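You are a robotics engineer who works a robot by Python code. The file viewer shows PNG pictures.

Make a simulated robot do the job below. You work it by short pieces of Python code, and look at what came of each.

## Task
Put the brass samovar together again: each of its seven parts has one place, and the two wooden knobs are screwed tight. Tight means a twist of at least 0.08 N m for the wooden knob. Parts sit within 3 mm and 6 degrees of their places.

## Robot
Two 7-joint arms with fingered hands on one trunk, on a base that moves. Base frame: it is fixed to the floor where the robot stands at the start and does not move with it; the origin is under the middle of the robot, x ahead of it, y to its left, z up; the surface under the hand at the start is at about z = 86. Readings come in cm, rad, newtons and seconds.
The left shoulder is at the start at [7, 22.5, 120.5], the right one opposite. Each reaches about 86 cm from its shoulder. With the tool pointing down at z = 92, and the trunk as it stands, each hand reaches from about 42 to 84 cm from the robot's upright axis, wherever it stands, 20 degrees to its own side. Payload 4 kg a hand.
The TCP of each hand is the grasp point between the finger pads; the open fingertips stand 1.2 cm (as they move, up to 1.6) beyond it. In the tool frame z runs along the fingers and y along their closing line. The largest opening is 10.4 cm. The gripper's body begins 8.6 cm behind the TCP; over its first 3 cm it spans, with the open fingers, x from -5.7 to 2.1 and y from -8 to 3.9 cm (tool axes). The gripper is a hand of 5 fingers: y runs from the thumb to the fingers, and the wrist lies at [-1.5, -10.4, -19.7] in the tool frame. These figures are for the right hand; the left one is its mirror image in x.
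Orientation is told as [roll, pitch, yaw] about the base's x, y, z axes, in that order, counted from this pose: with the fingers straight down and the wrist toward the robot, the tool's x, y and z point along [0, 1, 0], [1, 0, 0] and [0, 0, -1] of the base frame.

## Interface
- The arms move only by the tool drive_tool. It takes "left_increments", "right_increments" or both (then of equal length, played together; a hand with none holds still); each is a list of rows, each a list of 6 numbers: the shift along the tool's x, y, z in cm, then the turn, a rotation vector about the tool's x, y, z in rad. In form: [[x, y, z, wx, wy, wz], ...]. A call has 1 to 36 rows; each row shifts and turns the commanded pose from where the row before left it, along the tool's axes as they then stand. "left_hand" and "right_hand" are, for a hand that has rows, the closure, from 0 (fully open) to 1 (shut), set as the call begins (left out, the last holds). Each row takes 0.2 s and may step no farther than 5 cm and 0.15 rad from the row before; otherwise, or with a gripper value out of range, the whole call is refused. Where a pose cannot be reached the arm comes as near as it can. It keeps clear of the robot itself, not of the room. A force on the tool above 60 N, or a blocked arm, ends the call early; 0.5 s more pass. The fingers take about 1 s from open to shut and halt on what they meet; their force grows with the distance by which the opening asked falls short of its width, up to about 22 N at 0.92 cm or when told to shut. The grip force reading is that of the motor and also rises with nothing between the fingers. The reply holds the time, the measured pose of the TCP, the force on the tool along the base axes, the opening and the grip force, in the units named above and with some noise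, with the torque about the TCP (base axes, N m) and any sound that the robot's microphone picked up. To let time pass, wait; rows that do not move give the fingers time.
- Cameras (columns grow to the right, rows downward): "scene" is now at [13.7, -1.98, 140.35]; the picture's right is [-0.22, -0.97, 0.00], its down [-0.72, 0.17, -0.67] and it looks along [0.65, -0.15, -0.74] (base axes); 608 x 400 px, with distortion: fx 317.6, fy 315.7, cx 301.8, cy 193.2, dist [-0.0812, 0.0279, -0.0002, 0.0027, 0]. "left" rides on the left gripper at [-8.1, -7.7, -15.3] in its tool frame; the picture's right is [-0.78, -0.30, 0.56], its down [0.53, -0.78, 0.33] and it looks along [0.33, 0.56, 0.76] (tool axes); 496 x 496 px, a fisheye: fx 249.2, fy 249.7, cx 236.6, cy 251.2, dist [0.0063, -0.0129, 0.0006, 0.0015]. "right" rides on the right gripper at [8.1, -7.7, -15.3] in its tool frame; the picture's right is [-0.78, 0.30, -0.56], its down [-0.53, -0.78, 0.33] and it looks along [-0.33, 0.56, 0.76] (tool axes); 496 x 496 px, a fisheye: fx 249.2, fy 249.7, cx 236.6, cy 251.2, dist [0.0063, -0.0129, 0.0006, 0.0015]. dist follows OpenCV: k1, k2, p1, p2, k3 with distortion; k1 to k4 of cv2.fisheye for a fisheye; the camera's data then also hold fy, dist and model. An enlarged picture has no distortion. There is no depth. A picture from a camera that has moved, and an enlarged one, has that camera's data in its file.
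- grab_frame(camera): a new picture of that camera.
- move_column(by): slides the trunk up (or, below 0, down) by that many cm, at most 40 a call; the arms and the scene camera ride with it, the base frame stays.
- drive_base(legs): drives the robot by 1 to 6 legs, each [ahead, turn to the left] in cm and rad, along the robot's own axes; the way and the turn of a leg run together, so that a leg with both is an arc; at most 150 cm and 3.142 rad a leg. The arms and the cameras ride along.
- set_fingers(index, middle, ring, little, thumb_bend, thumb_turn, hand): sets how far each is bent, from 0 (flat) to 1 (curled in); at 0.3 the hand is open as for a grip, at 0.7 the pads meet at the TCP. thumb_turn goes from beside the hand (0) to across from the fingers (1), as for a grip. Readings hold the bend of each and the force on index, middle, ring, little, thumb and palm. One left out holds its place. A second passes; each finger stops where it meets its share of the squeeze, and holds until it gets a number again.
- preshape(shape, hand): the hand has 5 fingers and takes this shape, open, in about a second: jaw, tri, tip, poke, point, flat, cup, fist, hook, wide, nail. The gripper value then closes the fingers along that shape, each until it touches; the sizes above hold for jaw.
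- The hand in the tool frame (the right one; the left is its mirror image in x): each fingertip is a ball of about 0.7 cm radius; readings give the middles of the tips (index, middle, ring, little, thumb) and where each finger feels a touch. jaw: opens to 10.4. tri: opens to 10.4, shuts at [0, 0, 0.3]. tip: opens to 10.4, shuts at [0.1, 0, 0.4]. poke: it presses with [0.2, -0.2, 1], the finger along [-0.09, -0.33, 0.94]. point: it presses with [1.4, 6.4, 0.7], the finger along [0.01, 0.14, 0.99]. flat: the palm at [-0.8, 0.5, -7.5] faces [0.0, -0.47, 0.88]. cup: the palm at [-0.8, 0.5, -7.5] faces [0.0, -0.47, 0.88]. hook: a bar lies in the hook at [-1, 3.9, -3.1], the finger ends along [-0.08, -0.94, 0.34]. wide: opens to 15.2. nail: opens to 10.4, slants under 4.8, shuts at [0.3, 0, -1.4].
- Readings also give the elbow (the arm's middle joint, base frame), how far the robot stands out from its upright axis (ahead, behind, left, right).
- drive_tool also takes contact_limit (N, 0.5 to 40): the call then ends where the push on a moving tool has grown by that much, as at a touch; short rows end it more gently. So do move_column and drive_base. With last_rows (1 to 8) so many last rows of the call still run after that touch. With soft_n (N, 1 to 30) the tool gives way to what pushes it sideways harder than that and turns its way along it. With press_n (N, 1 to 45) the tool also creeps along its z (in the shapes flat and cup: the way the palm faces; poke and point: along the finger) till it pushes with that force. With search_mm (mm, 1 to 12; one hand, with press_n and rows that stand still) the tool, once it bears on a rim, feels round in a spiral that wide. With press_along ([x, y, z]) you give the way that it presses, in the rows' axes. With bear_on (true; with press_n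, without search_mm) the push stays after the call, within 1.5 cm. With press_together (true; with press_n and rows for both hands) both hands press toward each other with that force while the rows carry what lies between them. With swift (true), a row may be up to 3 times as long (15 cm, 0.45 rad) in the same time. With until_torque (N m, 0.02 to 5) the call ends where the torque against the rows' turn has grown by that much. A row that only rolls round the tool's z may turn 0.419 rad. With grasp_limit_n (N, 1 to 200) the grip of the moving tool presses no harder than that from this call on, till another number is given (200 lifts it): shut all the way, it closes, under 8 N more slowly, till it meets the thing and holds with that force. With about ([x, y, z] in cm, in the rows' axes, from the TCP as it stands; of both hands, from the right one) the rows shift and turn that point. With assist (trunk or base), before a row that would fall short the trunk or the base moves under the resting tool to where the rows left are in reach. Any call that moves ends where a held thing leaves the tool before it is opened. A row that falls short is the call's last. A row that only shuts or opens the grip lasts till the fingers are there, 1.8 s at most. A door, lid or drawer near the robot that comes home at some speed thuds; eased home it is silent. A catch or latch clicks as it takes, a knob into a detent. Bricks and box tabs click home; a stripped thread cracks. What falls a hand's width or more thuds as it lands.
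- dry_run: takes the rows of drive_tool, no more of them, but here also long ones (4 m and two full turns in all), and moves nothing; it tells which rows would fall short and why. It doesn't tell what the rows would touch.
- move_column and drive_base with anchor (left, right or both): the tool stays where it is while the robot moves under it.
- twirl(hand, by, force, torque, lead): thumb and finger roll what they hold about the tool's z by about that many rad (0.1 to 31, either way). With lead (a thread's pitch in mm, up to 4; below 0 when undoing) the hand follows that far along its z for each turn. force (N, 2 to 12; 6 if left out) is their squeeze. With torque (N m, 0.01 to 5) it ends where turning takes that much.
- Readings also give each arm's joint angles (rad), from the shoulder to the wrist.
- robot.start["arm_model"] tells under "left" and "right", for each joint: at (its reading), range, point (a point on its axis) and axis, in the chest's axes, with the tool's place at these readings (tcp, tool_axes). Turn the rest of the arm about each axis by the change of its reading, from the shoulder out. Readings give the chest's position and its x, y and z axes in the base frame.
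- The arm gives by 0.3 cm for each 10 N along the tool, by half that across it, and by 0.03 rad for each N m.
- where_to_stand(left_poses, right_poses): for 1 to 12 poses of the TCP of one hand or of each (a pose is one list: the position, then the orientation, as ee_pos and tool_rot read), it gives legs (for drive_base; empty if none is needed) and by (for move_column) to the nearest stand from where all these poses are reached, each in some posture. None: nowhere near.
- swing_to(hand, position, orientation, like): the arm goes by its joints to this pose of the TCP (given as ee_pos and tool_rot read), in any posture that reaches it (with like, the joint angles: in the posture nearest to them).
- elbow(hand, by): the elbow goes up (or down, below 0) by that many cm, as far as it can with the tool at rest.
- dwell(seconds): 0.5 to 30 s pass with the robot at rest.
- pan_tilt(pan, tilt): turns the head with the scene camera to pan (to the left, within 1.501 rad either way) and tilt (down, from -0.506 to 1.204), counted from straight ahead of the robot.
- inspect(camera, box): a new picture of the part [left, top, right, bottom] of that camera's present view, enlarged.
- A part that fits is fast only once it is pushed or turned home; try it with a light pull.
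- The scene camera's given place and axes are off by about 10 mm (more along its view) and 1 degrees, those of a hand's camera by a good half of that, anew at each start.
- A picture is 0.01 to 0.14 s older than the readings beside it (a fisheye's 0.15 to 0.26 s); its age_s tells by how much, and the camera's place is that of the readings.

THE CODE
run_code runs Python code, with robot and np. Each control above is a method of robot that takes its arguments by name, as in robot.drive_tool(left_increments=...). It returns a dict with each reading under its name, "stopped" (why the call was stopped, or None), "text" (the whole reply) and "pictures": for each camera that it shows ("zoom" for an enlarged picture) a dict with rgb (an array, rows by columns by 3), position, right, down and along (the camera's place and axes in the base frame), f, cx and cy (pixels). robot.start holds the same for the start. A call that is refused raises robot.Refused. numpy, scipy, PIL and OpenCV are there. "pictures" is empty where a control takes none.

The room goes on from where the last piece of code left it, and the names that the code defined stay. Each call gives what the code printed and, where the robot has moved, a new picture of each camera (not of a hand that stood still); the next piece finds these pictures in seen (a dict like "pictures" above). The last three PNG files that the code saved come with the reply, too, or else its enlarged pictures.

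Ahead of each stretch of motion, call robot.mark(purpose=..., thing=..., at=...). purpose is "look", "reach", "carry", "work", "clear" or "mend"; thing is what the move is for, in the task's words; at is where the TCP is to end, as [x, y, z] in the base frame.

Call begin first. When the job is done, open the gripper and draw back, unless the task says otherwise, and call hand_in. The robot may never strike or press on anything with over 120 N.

Request:
begin()

```text
The code runs in /workdir/runs/start0.
clock: 0.0
left_ee_pos: [59.29, 14.7, 127.62]
left_tool_rot: [0.001, 0.0, 0.003]
left_wrist_force: [0.9, 0.3, -0.6]
left_moment: [0.01, -0.01, 0.02]
left_opening: 10.37
left_grip_force: 0.1
left_shape: jaw
left_bend: [0.3, 0.3, 0.3, 0.3, 0.3, 0.97]
left_finger forces: [0.1, 0.0, 0.0, 0.0, 0.0, 0.0]
left_fingertips: [[-0.59, 5.82, 0.39], [1.14, 5.88, 0.39], [2.8, 5.99, 0.0], [4.33, 5.64, -1.86], [0.07, -5.89, 0.09]]
left_joint angles: [1.948, 0.562, -1.274, 1.477, 1.328, -1.695, 0.867]
left_elbow: [33.74, 38.4, 131.63]
right_ee_pos: [49.86, -26.81, 117.67]
right_tool_rot: [0.0, 0.0, -0.001]
right_wrist_force: [-0.6, -0.3, -0.6]
right_moment: [-0.01, 0.01, 0.03]
right_opening: 10.4
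right_grip_force: 0.0
right_shape: jaw
right_bend: [0.3, 0.3, 0.3, 0.3, 0.3, 0.97]
right_finger forces: [0.0, 0.0, 0.0, 0.0, 0.0, 0.0]
right_fingertips: [[0.66, 5.78, 0.29], [-1.15, 5.87, 0.33], [-2.78, 5.91, 0.06], [-4.23, 5.69, -1.92], [-0.01, -5.97, 0.13]]
right_joint angles: [1.339, 0.948, -0.672, 2.039, -1.948, 1.876, -2.332]
right_elbow: [26.99, -48.5, 117.38]
trunk travel left (down, up): [-70.0, 24.0]
robot x, y, heading: [0.2, 0.11, -0.001]
stands out: [66.9, 27.0, 46.1, 56.6]
chest position: [0.07, 0.03, 120.44]
chest axes: [[1.0, 0.0, -0.0002], [0.0, 1.0, 0.0001], [0.0002, -0.0001, 1.0]]
head pan, tilt: [-0.223, 0.838]
at 0 s; pictures: scene, right, left
```

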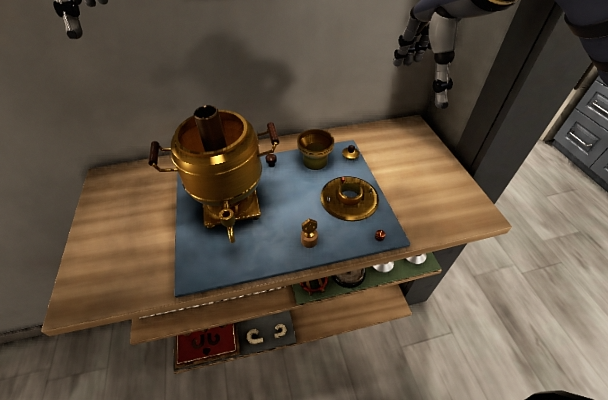

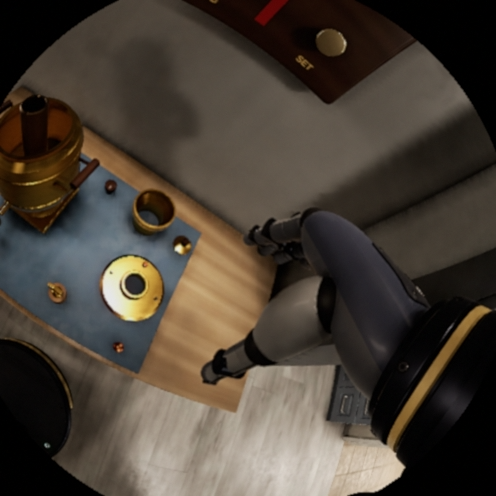

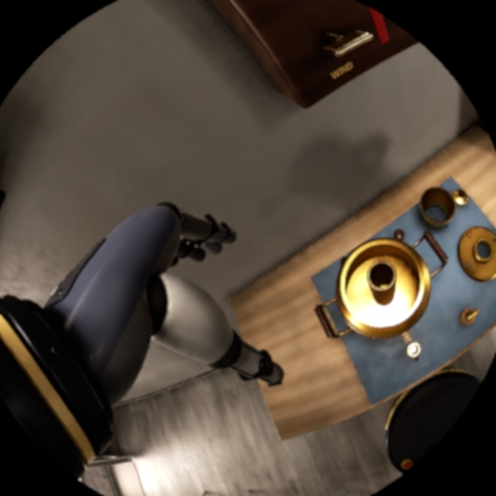

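```python
from PIL import Image
import cv2
S=robot.start
print(S.keys())
for k,p in S['pictures'].items():
    print(k,{a:(b if a!='rgb' else b.shape) for a,b in p.items()})
print(S['arm_model'])
z1=robot.inspect(camera='scene',box=[135,90,295,250])
z2=robot.inspect(camera='scene',box=[255,115,385,185])
z3=robot.inspect(camera='scene',box=[285,165,405,255])
print(z1['text'])
print({a:(b if a!='rgb' else b.shape) for a,b in z1['pictures']['zoom'].items()})
```

```text
dict_keys(['stopped', 'text', 'clock', 'left_ee_pos', 'left_tool_rot', 'left_wrist_force', 'left_moment', 'left_opening', 'left_grip_force', 'left_shape', 'left_bend', 'left_finger forces', 'left_fingertips', 'left_joint angles', 'left_elbow', 'right_ee_pos', 'right_tool_rot', 'right_wrist_force', 'right_moment', 'right_opening', 'right_grip_force', 'right_shape', 'right_bend', 'right_finger forces', 'right_fingertips', 'right_joint angles', 'right_elbow', 'trunk travel left (down, up)', 'robot x, y, heading', 'stands out', 'chest position', 'chest axes', 'head pan, tilt', 'pictures', 'arm_model'])
scene {'position': array([ 13.7 ,  -1.98, 140.35]), 'right': array([-0.2221, -0.975 ,  0.    ]), 'down': array([-0.7248,  0.1651, -0.6689]), 'along': array([ 0.6522, -0.1485, -0.7434]), 'f': 317.6, 'cx': 301.8, 'cy': 193.2, 'fy': 315.7, 'dist': array([-0.0812,  0.0279, -0.0002,  0.0027,  0.    ]), 'model': 'radial', 'age_s': 0.042, 'rgb': (400, 608, 3)}
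right {'position': array([ 42.18, -18.84, 132.92]), 'right': array([ 0.2955, -0.7775,  0.5551]), 'down': array([-0.7775, -0.5333, -0.3331]), 'along': array([ 0.5551, -0.3332, -0.7622]), 'f': 249.2, 'cx': 236.6, 'cy': 251.2, 'fy': 249.7, 'dist': array([ 0.0063, -0.0129,  0.0006,  0.0015]), 'model': 'fisheye', 'age_s': 0.177, 'rgb': (496, 496, 3)}
left {'position': array([ 51.62,   6.67, 142.86]), 'right': array([-0.2953, -0.7775, -0.5553]), 'down': array([-0.7785,  0.5326, -0.3318]), 'along': array([ 0.5538,  0.3343, -0.7626]), 'f': 249.2, 'cx': 236.6, 'cy': 251.2, 'fy': 249.7, 'dist': array([ 0.0063, -0.0129,  0.0006,  0.0015]), 'model': 'fisheye', 'age_s': 0.239, 'rgb': (496, 496, 3)}
{'left': {'at': [1.94691, 0.5613, -1.27479, 1.47602, 1.32854, -1.69506, 0.86725], 'range': [[-1.15192, 2.96706], [-0.40143, 2.56563], [-2.56563, 2.56563], [0.03491, 2.51327], [-2.86234, 2.86234], [-2.00713, 2.00713], [-3.00197, 3.00197]], 'point': [[6.98, 15.51, 0.01], [6.98, 22.51, 0.01], [14.77, 27.78, 3.09], [33.69, 38.45, 11.19], [39.54, 32.17, 16.54], [48.8, 16.24, 26.79], [52.11, 16.24, 22.39]], 'axis': [[0.0, -1.0, 0.0001], [-0.3676, 0.0, 0.93], [-0.7873, -0.5323, -0.3112], [0.496, -0.247, -0.8324], [-0.439, 0.7558, -0.4859], [-0.6083, -0.648, -0.4584], [-0.6017, -0.0001, 0.7987]], 'slides': [False, False, False, False, False, False, False], 'tcp': [59.24, 14.73, 7.06], 'tool_axes': [[-0.0012, 1.0, -0.0008], [1.0, 0.0012, -0.0001], [-0.0001, -0.0008, -1.0]]}, 'right': {'at': [1.33849, 0.94736, -0.6723, 2.03785, -1.94831, 1.87658, -2.33246], 'range': [[-1.15192, 2.96706], [-0.40143, 2.56563], [-2.56563, 2.56563], [0.03491, 2.51327], [-2.86234, 2.86234], [-2.00713, 2.00713], [-3.00197, 3.00197]], 'point': [[6.98, -15.49, 0.01], [6.98, -22.49, 0.01], [12.6, -30.53, -1.32], [27.07, -48.56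, -3.13], [32.1, -42.83, 3.52], [39.36, -28.28, 16.94], [42.67, -28.28, 12.55]], 'axis': [[0.0, -1.0, 0.0001], [-0.2301, -0.0001, -0.9732], [0.5682, -0.8119, -0.1343], [-0.4749, -0.4567, 0.7523], [0.3443, 0.6903, 0.6364], [-0.5779, 0.69, -0.4358], [0.602, -0.0002, -0.7985]], 'slides': [False, False, False, False, False, False, False], 'tcp': [49.81, -26.79, -2.79], 'tool_axes': [[-0.0001, 1.0, -0.0003], [1.0, 0.0001, 0.0002], [0.0002, -0.0003, -1.0]]}}
2.39 times; it has an f, cx and cy of its own
{'position': array([ 13.7 ,  -1.98, 140.35]), 'right': array([-0.2221, -0.975 ,  0.    ]), 'down': array([-0.7248,  0.1651, -0.6689]), 'along': array([ 0.6522, -0.1485, -0.7434]), 'f': 760.0, 'cx': 518.4, 'cy': 256.3, 'age_s': 0.042, 'rgb': (397, 608, 3)}
at 0 s; pictures: 002_zoom.png, 003_zoom.png, 004_zoom.png
```

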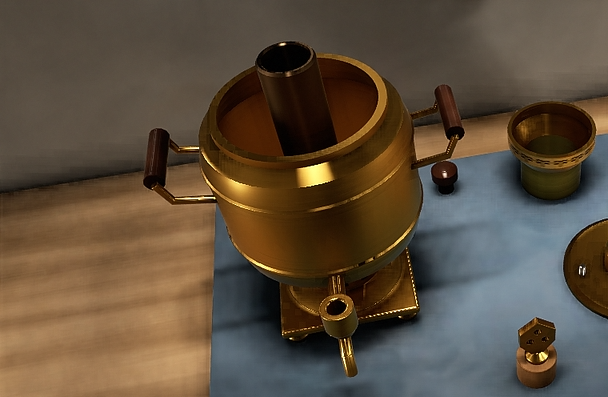

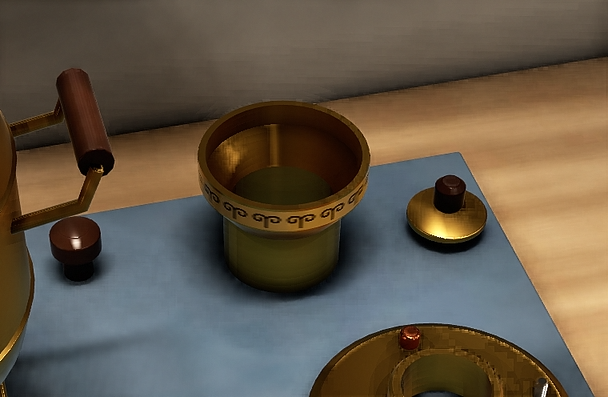

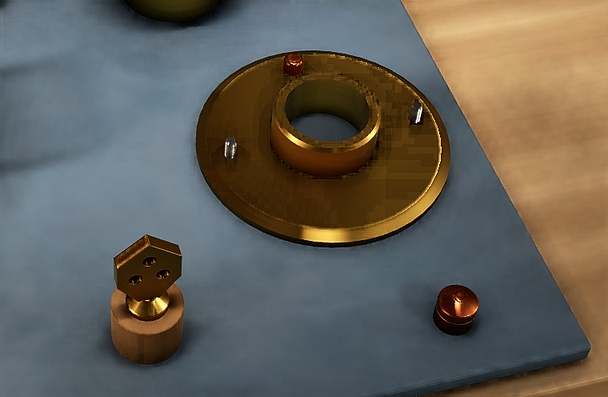

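```python
z4=robot.inspect(camera='left',box=[300,170,496,400])
z5=robot.inspect(camera='right',box=[0,80,130,240])
z6=robot.inspect(camera='right',box=[30,170,210,370])
```

```text
at 0 s; pictures: 005_zoom.png, 006_zoom.png, 007_zoom.png
```

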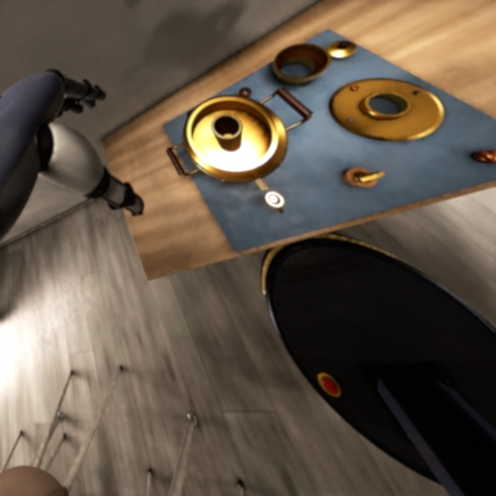

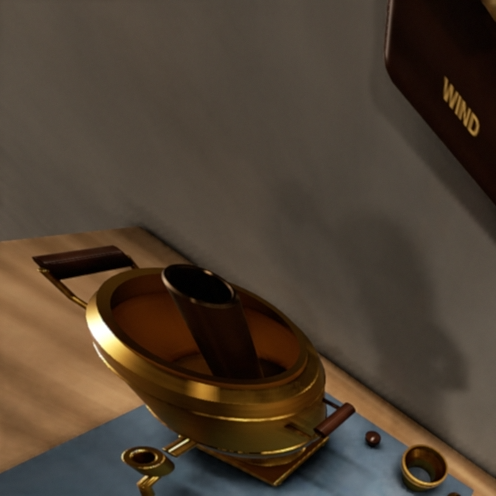

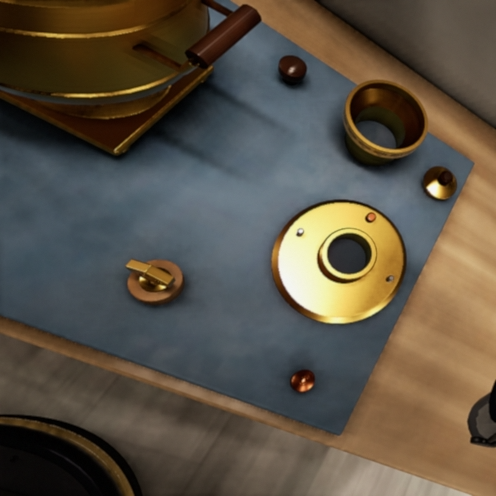

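```python
def up(p,box,s,name):
    im=Image.fromarray(np.asarray(p['rgb']).astype(np.uint8)).crop(box)
    im=im.resize((int(im.width*s),int(im.height*s)),Image.LANCZOS); im.save(name)
up(S['pictures']['left'],(290,170,496,410),4,'a.png')
up(S['pictures']['right'],(0,70,230,400),3,'b.png')
up(S['pictures']['scene'],(30,80,520,390),2.5,'c.png')
```

```text
at 0 s; pictures: a.png, b.png, c.png
```

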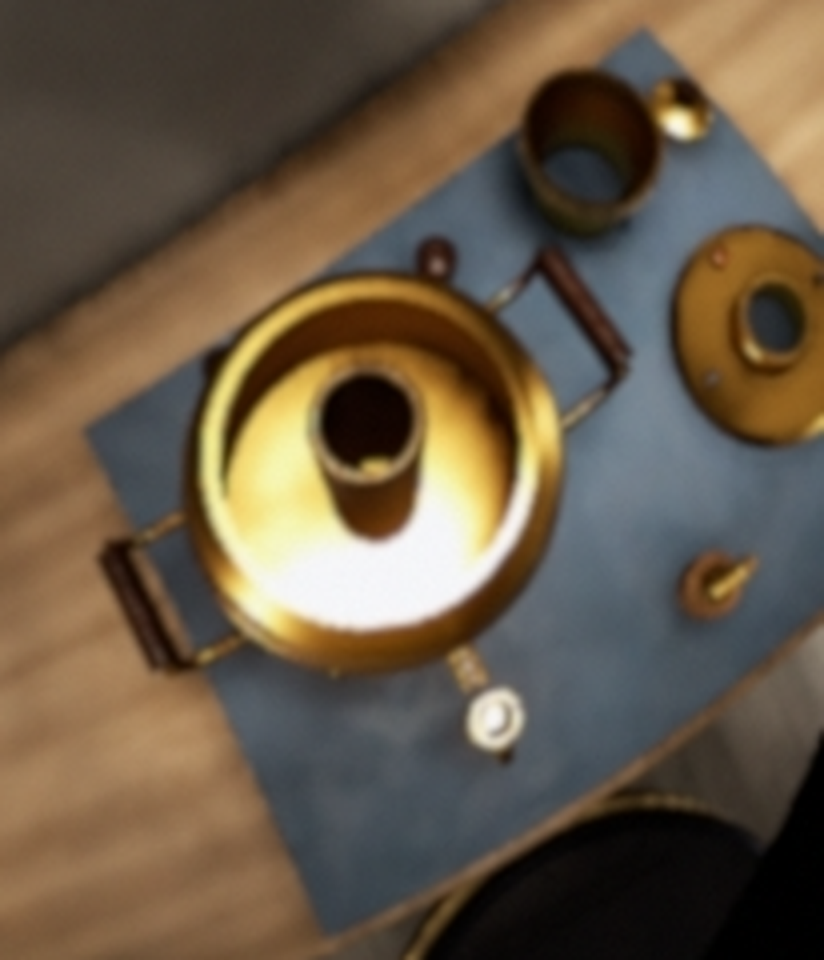

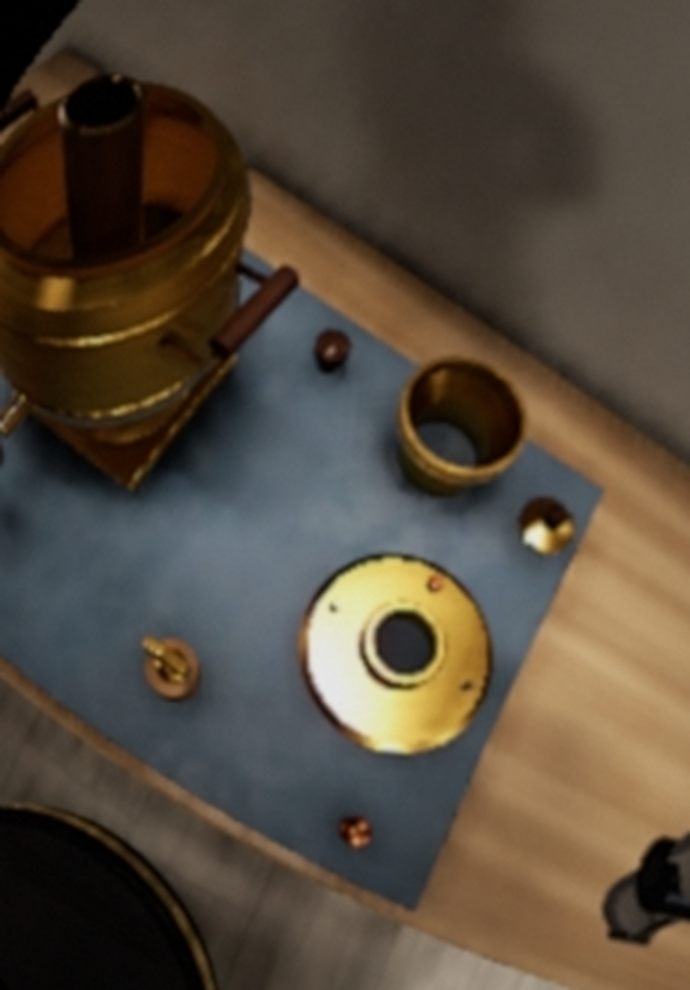

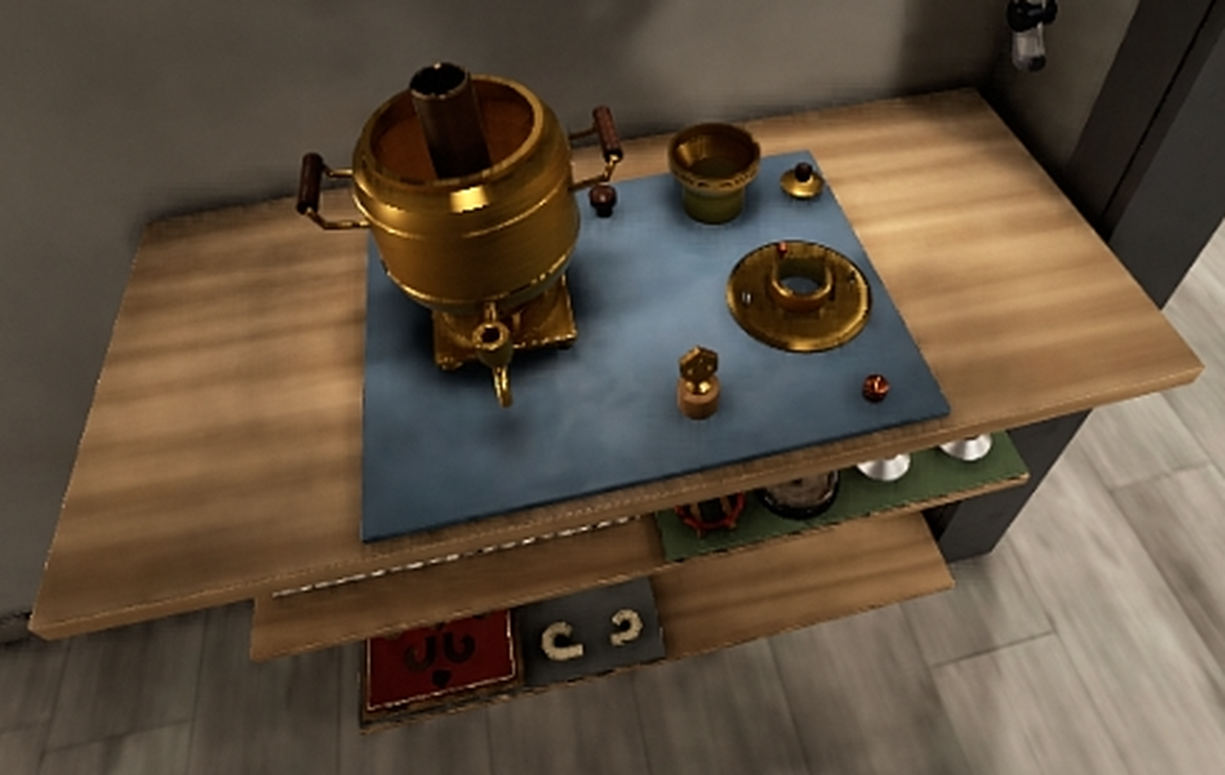

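```python
from scipy.spatial.transform import Rotation as Rot
from scipy.optimize import least_squares
np.set_printoptions(precision=2,suppress=True,linewidth=160)
def camR(p): return np.array([p['right'],p['down'],p['along']]).T
def ray(p,u,v):
    f=p['f'];fy=p.get('fy',f)
    K=np.array([[f,0,p['cx']],[0,fy,p['cy']],[0,0,1.]])
    pt=np.array([[[u,v]]],float)
    m=p.get('model')
    if m=='fisheye':
        x=(u-p['cx'])/f;y=(v-p['cy'])/fy;rd=np.hypot(x,y);k=p['dist'];th=rd
        for _ in range(20): th=rd/(1+k[0]*th**2+k[1]*th**4+k[2]*th**6+k[3]*th**8)
        d=np.array([np.sin(th)*x/max(rd,1e-9),np.sin(th)*y/max(rd,1e-9),np.cos(th)])
    elif m=='radial':
        q=cv2.undistortPoints(pt,K,np.array(p['dist']))[0,0]; d=np.array([q[0],q[1],1])
    else: d=np.array([(u-p['cx'])/f,(v-p['cy'])/fy,1])
    d=camR(p)@d
    return np.array(p['position'],float),d/np.linalg.norm(d)
def proj(p,X):
    X=np.atleast_2d(np.array(X,float)); c=(X-p['position'])@camR(p)
    f=p['f'];fy=p.get('fy',f);m=p.get('model')
    if m=='fisheye':
        r=np.hypot(c[:,0],c[:,1]);th=np.arctan2(r,c[:,2]);k=p['dist']
        rd=th*(1+k[0]*th**2+k[1]*th**4+k[2]*th**6+k[3]*th**8)
        x=rd*c[:,0]/np.maximum(r,1e-9);y=rd*c[:,1]/np.maximum(r,1e-9)
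    else:
        x=c[:,0]/c[:,2];y=c[:,1]/c[:,2]
        if m=='radial':
            k1,k2,p1,p2,k3=p['dist'];r2=x*x+y*y;s=1+k1*r2+k2*r2**2+k3*r2**3
            x,y=x*s+2*p1*x*y+p2*(r2+2*x*x),y*s+p1*(r2+2*y*y)+2*p2*x*y
    return np.c_[f*x+p['cx'],fy*y+p['cy']]
def onz(p,u,v,z):
    o,d=ray(p,u,v); return o+d*(z-o[2])/d[2]
def tri(*obs):
    A=np.zeros((3,3));b=np.zeros(3);rs=[]
    for p,u,v in obs:
        o,d=ray(p,u,v);M=np.eye(3)-np.outer(d,d);A+=M;b+=M@o;rs.append((o,M))
    X=np.linalg.solve(A,b)
    return X,[round(float(np.linalg.norm(M@(X-o))),2) for o,M in rs]
sc,L0,R0=S['pictures']['scene'],S['pictures']['left'],S['pictures']['right']
A=lambda x,y:(L0,290+(x+.5)/4-.5,170+(y+.5)/4-.5)
B=lambda x,y:(R0,(x+.5)/3-.5,70+(y+.5)/3-.5)
C=lambda x,y:(sc,30+(x+.5)/2.5-.5,80+(y+.5)/2.5-.5)
print('mat far right',tri(A(645,28),B(602,490),C(808,151)))
print('mat near right',tri(B(415,908),C(949,412)))
print('mat near left',tri(A(333,935),C(362,540)))
print('chimney top',tri(A(367,424),B(102,103),C(441,81)))
print('knob1',tri(A(436,258),B(332,346),C(602,193)))
print('crown top',tri(A(592,140),B(463,418),C(714,149)))
print('lid collar top',tri(A(775,315),B(405,642),C(802,275)))
print('ventcap',tri(B(355,831),C(876,385)))
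print('tap',tri(A(495,717),C(491,336)))
print('key top',tri(A(732,578),B(163,655),C(698,352)))
print('cap knob',tri(A(690,95),B(553,518),C(803,169)))
print('knob2',onz(*A(222,366),88.5), 'mat far left',onz(*A(85,430),86.3))
print('table',onz(*C(148,226),86),onz(*C(975,89),86),onz(*C(1203,367),86),onz(*C(30,628),86))
za=robot.inspect(camera='left',box=[325,240,365,280])
zb=robot.inspect(camera='scene',box=[315,170,385,225])
zc=robot.inspect(camera='scene',box=[195,195,265,250])
```

```text
mat far right (array([ 73.14, -28.55,  89.09]), [0.39, 0.43, 0.55])
mat near right (array([ 41.5 , -29.25,  88.67]), [0.25, 0.25])
mat near left (array([40.91, 14.55, 88.1 ]), [0.09, 0.09])
chimney top (array([ 59.14,   3.3 , 111.38]), [0.21, 0.43, 0.45])
knob1 (array([69.08, -7.09, 91.09]), [0.33, 0.45, 0.44])
crown top (array([ 67.72, -17.25,  95.22]), [0.52, 0.65, 0.67])
lid collar top (array([ 55.09, -21.57,  91.33]), [0.35, 0.28, 0.39])
ventcap (array([ 43.99, -23.96,  90.58]), [0.14, 0.14])
tap (array([48.18,  3.18, 98.98]), [0.1, 0.1])
key top (array([ 46.6 , -10.61,  94.63]), [0.5, 0.36, 0.42])
cap knob (array([ 67.19, -25.75,  92.02]), [0.4, 0.47, 0.51])
knob2 [71.76  6.42 88.5 ] mat far left [73.75 15.53 86.3 ]
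table [81.35 38.74 86.  ] [ 84.45 -54.43  86.  ] [ 41.89 -54.59  86.  ] [40.03 38.17 86.  ]
at 0 s; pictures: 008_zoom.png, 009_zoom.png, 010_zoom.png
```

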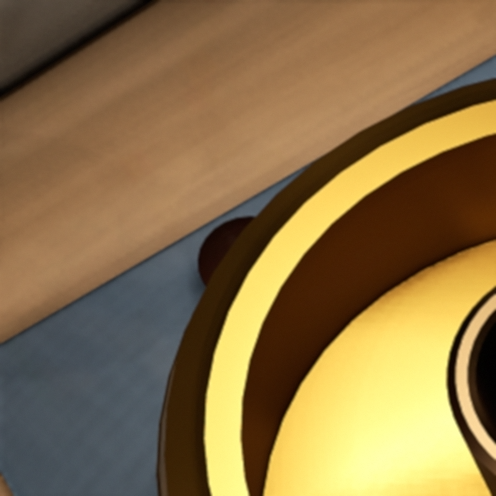

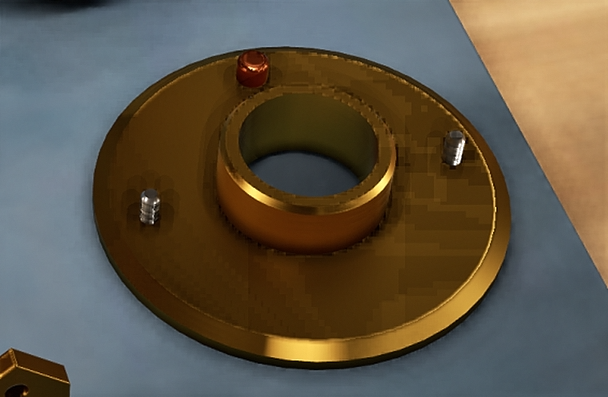

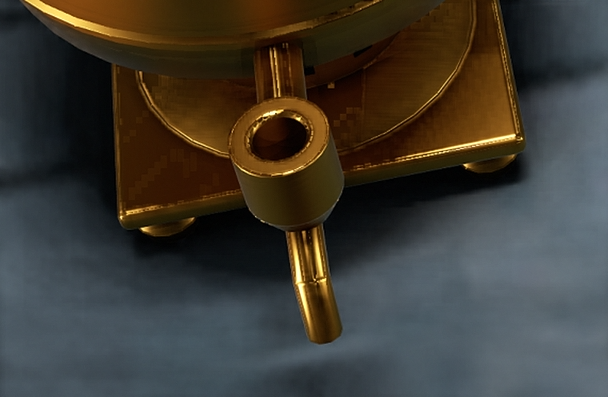

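```python
Z={}
def zoom(cam,X,w=None,name=None,pic=None):
    p=pic or robot.grab_frame(camera=cam)['pictures'][cam]
    u,v=proj(p,X)[0]; H,W=p['rgb'].shape[:2]
    w=w or 50; h=w*H/W
    box=[int(max(0,round(u-w/2))),int(max(0,round(v-h/2))),int(min(W,round(u+w/2))),int(min(H,round(v+h/2)))]
    r=robot.inspect(camera=cam,box=box)['pictures']['zoom']
    if name: Z[name]=r
    return r
def grid(ps,name,cols=2,s=1):
    ims=[np.asarray(p['rgb'] if isinstance(p,dict) else p).astype(np.uint8) for p in ps]
    h=max(i.shape[0] for i in ims);w=max(i.shape[1] for i in ims);rows=(len(ims)+cols-1)//cols
    G=np.zeros((rows*h,cols*w,3),np.uint8)
    for k,i in enumerate(ims): G[k//cols*h:k//cols*h+i.shape[0],k%cols*w:k%cols*w+i.shape[1]]=i
    if s!=1: G=cv2.resize(G,None,fx=s,fy=s,interpolation=cv2.INTER_CUBIC)
    Image.fromarray(G).save(name); print(name,'cell',w,h)
def gam(p,g=0.65): return (255*(np.asarray(p['rgb'])/255.)**g).astype(np.uint8)
Z['s_lid']=zb['pictures']['zoom'];Z['s_tap']=zc['pictures']['zoom'];Z['l_k2']=za['pictures']['zoom']
zoom('scene',[46.6,-10.6,92],60,'s_key',sc);zoom('scene',[44,-24,90],50,'s_vent',sc)
zoom('scene',[67.2,-25.7,90.5],50,'s_cap',sc);zoom('scene',[69,-7,90.5],50,'s_k1',sc)
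zoom('scene',[67.7,-17.2,92],70,'s_crown',sc);zoom('scene',[59.1,3.3,107],110,'s_rim',sc)
grid([gam(Z[k]) for k in ['s_key','s_vent','s_cap','s_k1','s_crown','s_rim']],'a.png')
for k in Z: print(k,Z[k]['f'],Z[k]['rgb'].shape)
```

```text
a.png cell 608 397
s_lid 2266.4 (397, 608, 3)
s_tap 2244.6 (397, 608, 3)
l_k2 1850.3 (496, 496, 3)
s_key 3116.3 (397, 608, 3)
s_vent 3742.9 (397, 608, 3)
s_cap 3763.0 (397, 608, 3)
s_k1 3773.2 (397, 608, 3)
s_crown 2710.9 (397, 608, 3)
s_rim 1662.0 (397, 608, 3)
at 0 s; pictures: a.png
```

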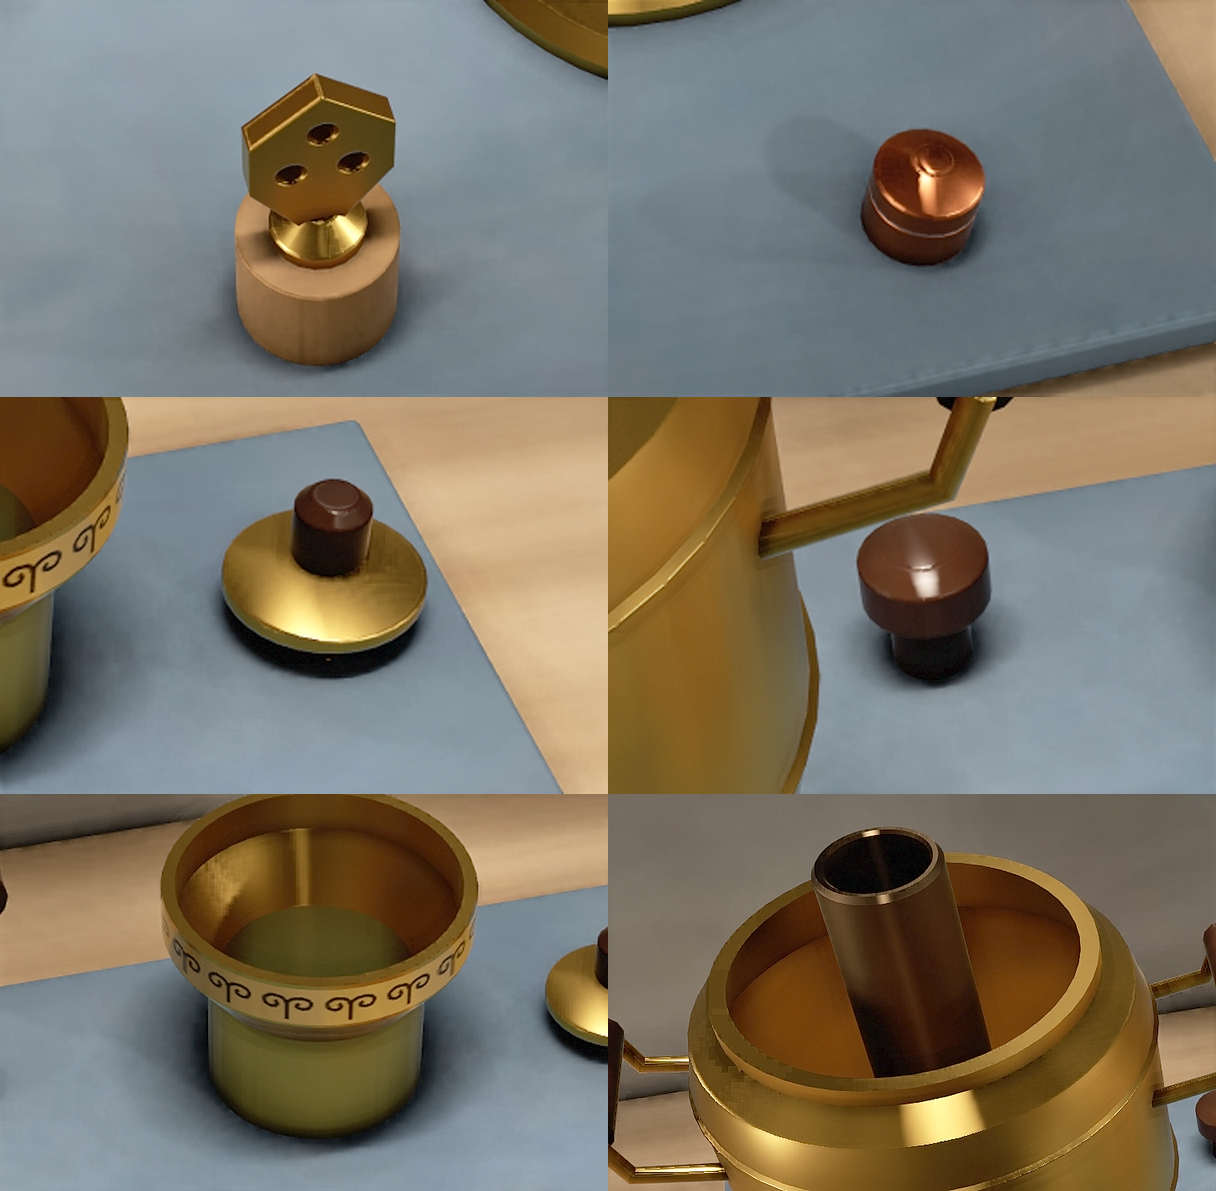

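```python
P0={'FR':[73.1,-28.5,88.8],'NR':[41.5,-29.2,88.6],'NL':[40.9,14.5,88.1],'chim':[59.1,3.3,111.4],'k1':[69.1,-7.1,91.3],
'capk':[67.2,-25.7,92],'collar':[55.1,-21.6,91.3],'vent':[44,-24,90.6],'tap':[48.2,3.2,99],'key':[46.6,-10.6,94.6],'crown':[67.7,-17.2,95.2],'FL':[72.8,15.2,88.3]}
def patch(p,X,half_cm,n=300):
    # virtual pinhole view, looking straight at X
    o=np.array(p['position']);d=np.array(X)-o;D=np.linalg.norm(d);d/=D
    r=np.array(p['right']);r=r-d*(r@d);r/=np.linalg.norm(r);dn=np.cross(d,r)
    f=n/2*D/half_cm
    q=dict(position=o,right=r,down=dn,along=d,f=f,cx=(n-1)/2,cy=(n-1)/2)
    u,v=np.meshgrid(np.arange(n),np.arange(n))
    pts=o+((u.ravel()-q['cx'])/f)[:,None]*r+((v.ravel()-q['cy'])/f)[:,None]*dn+d
    m=proj(p,pts).astype(np.float32).reshape(n,n,2)
    q['rgb']=cv2.remap(np.asarray(p['rgb']).astype(np.uint8),m[...,0],m[...,1],cv2.INTER_CUBIC)
    q['base']=(np.array(p['position']),camR(p))
    return q
for cam,p in (('right',R0),('left',L0)):
    for k in P0:
        u,v=proj(p,P0[k])[0]
        if not(5<u<491 and 5<v<491): print(cam,k,'out');continue
        z=zoom(cam,P0[k],44,None,p)
        print(cam,k,round(z['f']),proj(z,P0[k])[0])
        Z[cam[0]+'0_'+k]=z
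```

```text
right FR 1850 [249.5  250.58]
right NR 1777 [264.99 227.4 ]
right NL out
right chim 347 [289.13 409.16]
right k1 1850 [268.48 264.71]
right capk 1850 [251.02 249.36]
right collar 1850 [257.07 243.75]
right vent 1825 [267.4  231.66]
right tap out
right key 1396 [281.3  229.88]
right crown 1850 [261.06 259.91]
right FL 953 [289.59 279.  ]
left FR 900 [206.82 271.15]
left NR out
left NL 1229 [211.55 207.5 ]
left chim 1850 [227.96 238.23]
left k1 1682 [223.04 256.32]
left capk 846 [209.51 267.98]
left collar 1093 [295.07 248.97]
left vent out
left tap 1194 [210.52 225.14]
left key 734 [201.54 223.32]
left crown 1129 [208.62 263.37]
left FL 1850 [242.04 239.57]
at 0 s; pictures: 034_zoom.png, 035_zoom.png, 036_zoom.png
```

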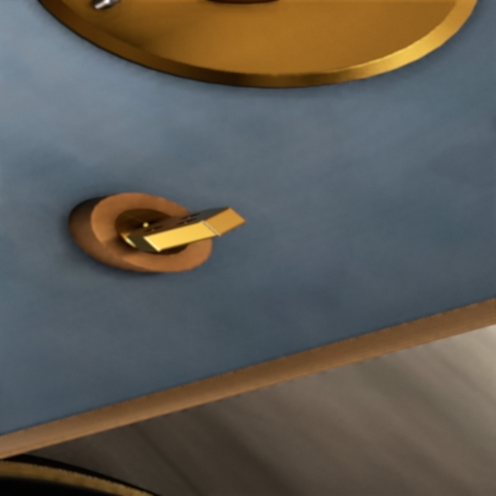

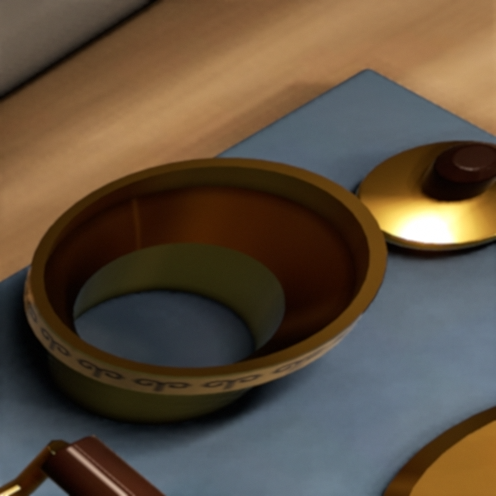

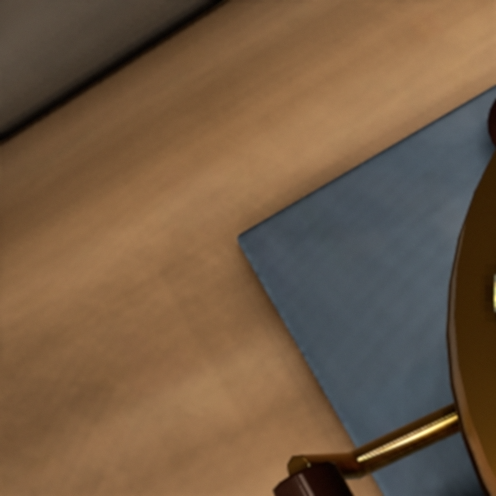

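```python
for k in ['FR','NR','NL','tap','collar','chim']:
    zoom('scene',P0[k],60,'s0_'+k,sc)
Z['s0_k1']=Z['s_k1'];Z['s0_capk']=Z['s_cap'];Z['s0_key']=Z['s_key'];Z['s0_vent']=Z['s_vent'];Z['s0_crown']=Z['s_crown']
PT={}
def ticks(img,step=50):
    img=img.copy();n=img.shape[0]
    for t in range(0,max(img.shape[:2]),step):
        cv2.line(img,(t,0),(t,5),(255,255,255),1);cv2.line(img,(0,t),(5,t),(255,255,255),1)
    return img
def sheet(items,name,cols=4,n=300):
    ims=[]
    for key,X,h in items:
        q=patch(Z[key],X,h,n);PT[key]=q
        im=ticks(gam(q,0.7));cv2.putText(im,key,(8,n-8),0,0.5,(0,255,0),1);ims.append(im)
    grid(ims,name,cols)
hh={'FR':2,'NR':2,'NL':2,'chim':3,'k1':2,'capk':2.5,'collar':6,'vent':2,'tap':2.2,'key':2.5,'crown':5,'FL':2}
for c,nm in zip('srl','abc'):
    sheet([(c+'0_'+k,P0[k],hh[k]) for k in P0 if c+'0_'+k in Z],nm+'.png')
```

```text
a.png cell 300 300
b.png cell 300 300
c.png cell 300 300
at 0 s; pictures: a.png, b.png, c.png
```

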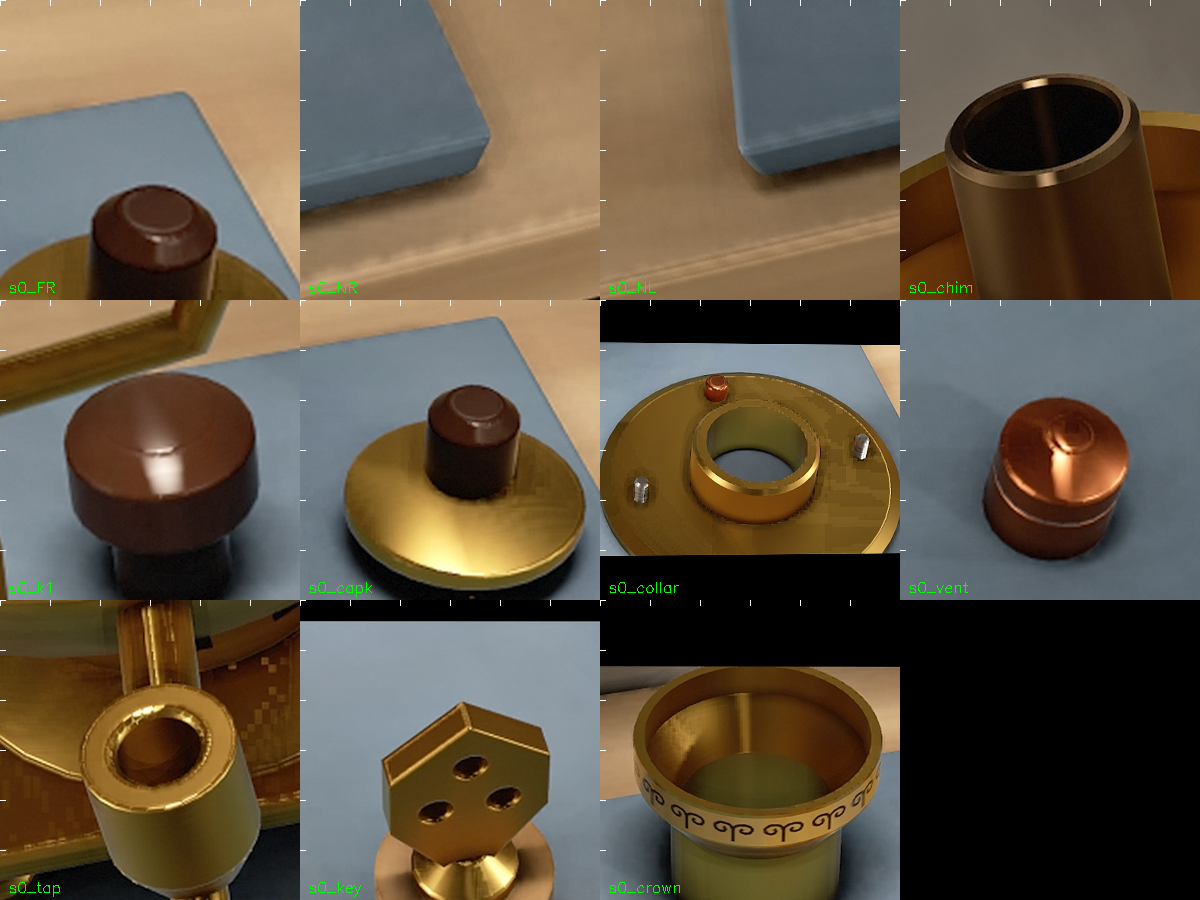

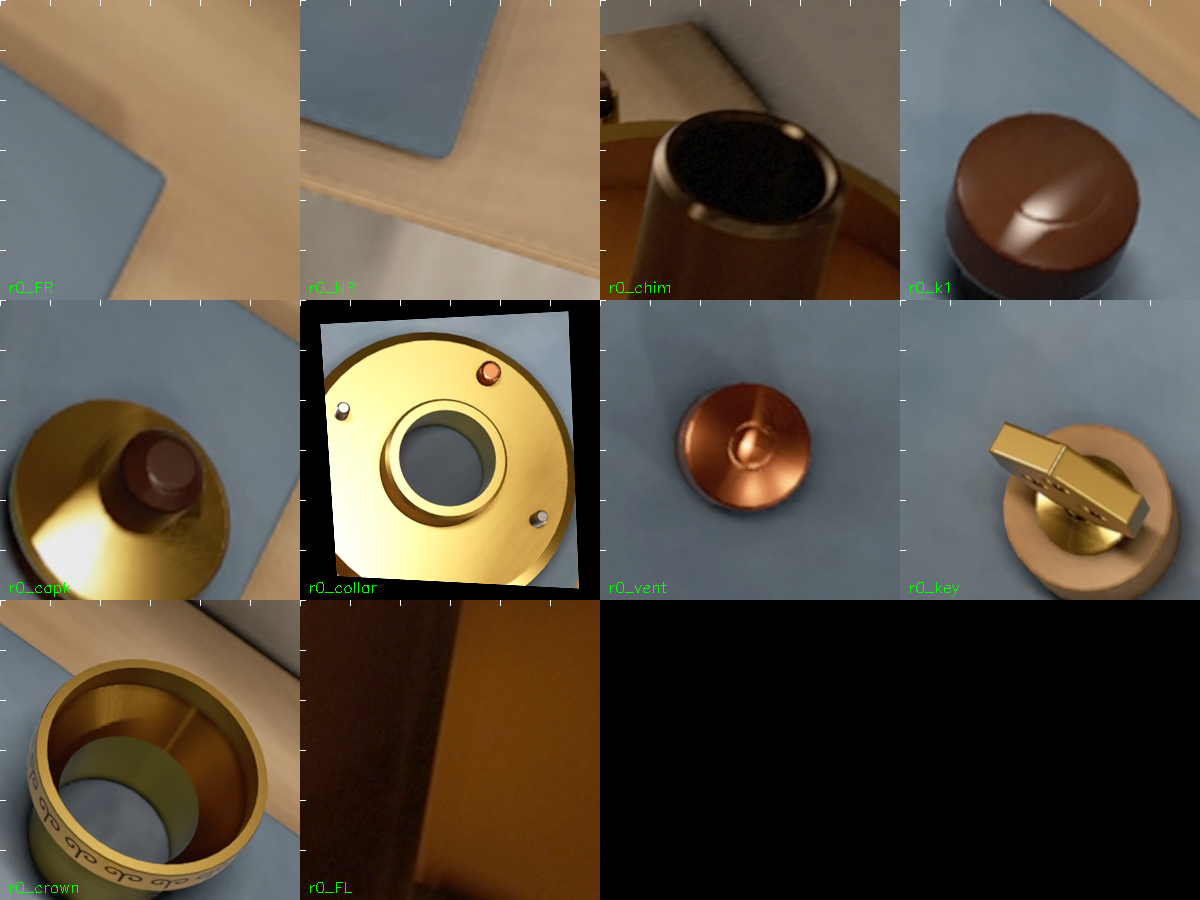

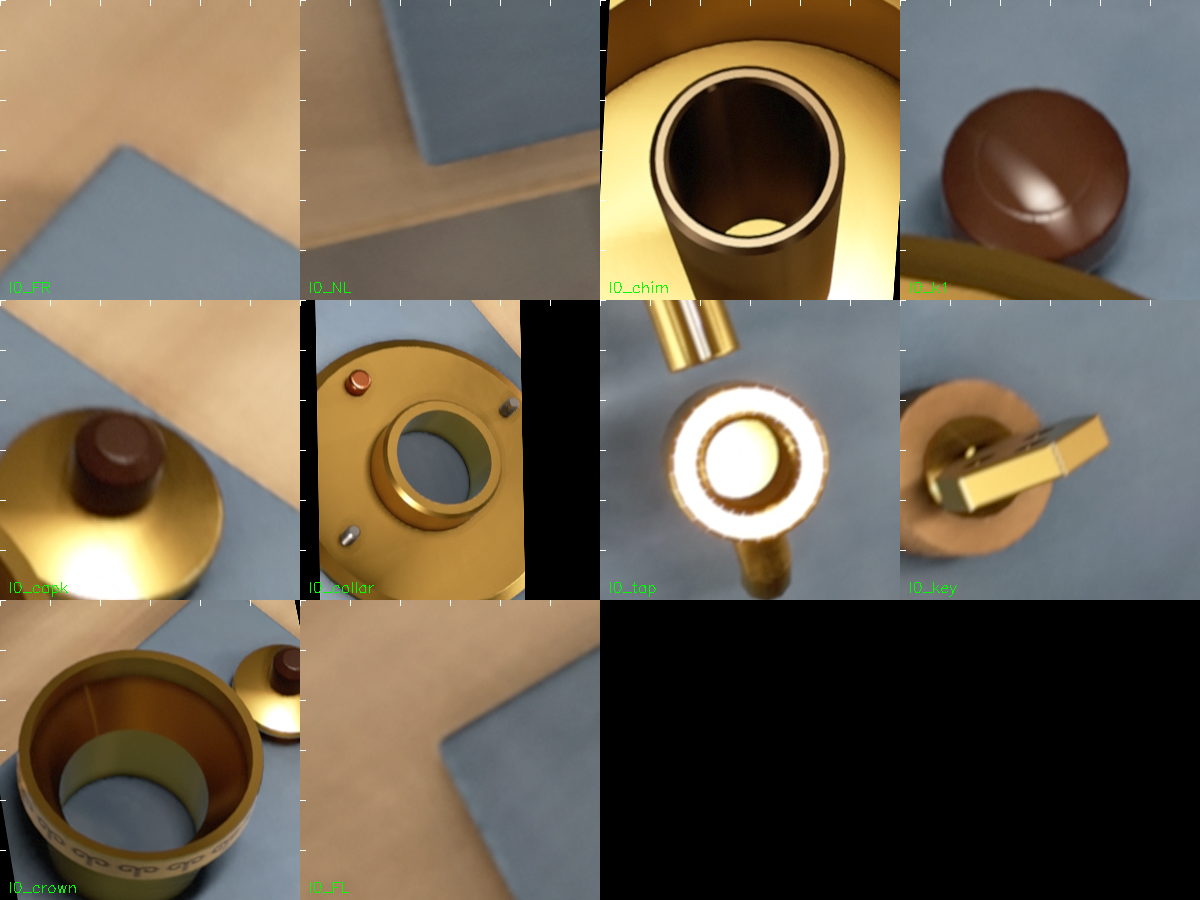

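```python
R_DOWN=np.array([[0,1,0],[1,0,0],[0,0,-1.]]).T
def rotm(rpy): return Rot.from_euler('xyz',rpy).as_matrix()@R_DOWN
def rpy_of(R): return Rot.from_matrix(R@R_DOWN.T).as_euler('xyz')
def pose(r,h): return np.array(r[h+'_ee_pos'],float),rotm(r[h+'_tool_rot'])
def tipsW(r,h):
    p,R=pose(r,h); return p+np.array(r[h+'_fingertips'])@R.T
OBS=[] # (cam, patch, landmark, u, v, sigma_px)
def add(cam,key,d,s=2.5):
    for k,(u,v) in d.items(): OBS.append((cam,PT[key],k,u,v,s))
for c,cam,D in (('s','scene',{'FR':{'FR':(188,91)},'NR':{'NR':(191,134)},'NL':{'NL':(141,151)},'chim':{'chim':(141.5,124.5)},'k1':{'k1':(161,136.5)},'capk':{'capk':(175,105)},'collar':{'collar':(157,143),'nip':(116,82),'sL':(41,182),'sR':(263,138)},'vent':{'vent':(169,133)},'tap':{'tap':(159,142)},'key':{'key':(166.5,115)},'crown':{'crown':(158,140)}}),
 ('r','right',{'FR':{'FR':(167,177)},'NR':{'NR':(149,159)},'chim':{'chim':(148,167)},'k1':{'k1':(148,192.5)},'capk':{'capk':(171,162)},'collar':{'collar':(147,158),'nip':(190,71),'sL':(43,108),'sR':(242,217)},'vent':{'vent':(152,145)},'key':{'key':(157.5,158.5)},'crown':{'crown':(151.5,167)}}),
 ('l','left',{'FR':{'FR':(124,143)},'NL':{'NL':(129,165)},'chim':{'chim':(147.5,157.5)},'k1':{'k1':(135.5,176)},'capk':{'capk':(119,136)},'collar':{'collar':(145,155),'nip':(61,79),'sL':(53,231),'sR':(212,104)},'tap':{'tap':(149,163)},'key':{'key':(161.5,159.5)},'crown':{'crown':(141.5,155.5)},'FL':{'FL':(139,143)}})):
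    for k,d in D.items(): add(cam,c+'0_'+k,d)
ims=[]
for h,p in (('right',R0),('left',L0),('right',sc),('left',sc)):
    cam=h if p is not sc else 'scene'
    T=tipsW(S,h)
    for i in (0,4):
        u,v=proj(p,T[i])[0]
        if v<3: continue
        key='%s0_t%s%d'%(cam[0],h[0],i)
        zoom(cam,T[i],60,key,p)
        q=patch(Z[key],T[i],2.0,300);PT[key]=q
        im=ticks(gam(q,0.6))
        for j,t in enumerate(T):
            c=proj(q,t)[0];D=np.linalg.norm(t-q['position'])
            cv2.circle(im,(int(c[0]),int(c[1])),int(0.7*q['f']/D),(0,255,0),1)
        cv2.putText(im,key,(8,292),0,0.5,(0,255,0),1);ims.append(im)
grid(ims,'a.png',4)
```

```text
a.png cell 300 300
at 0 s; pictures: a.png
```

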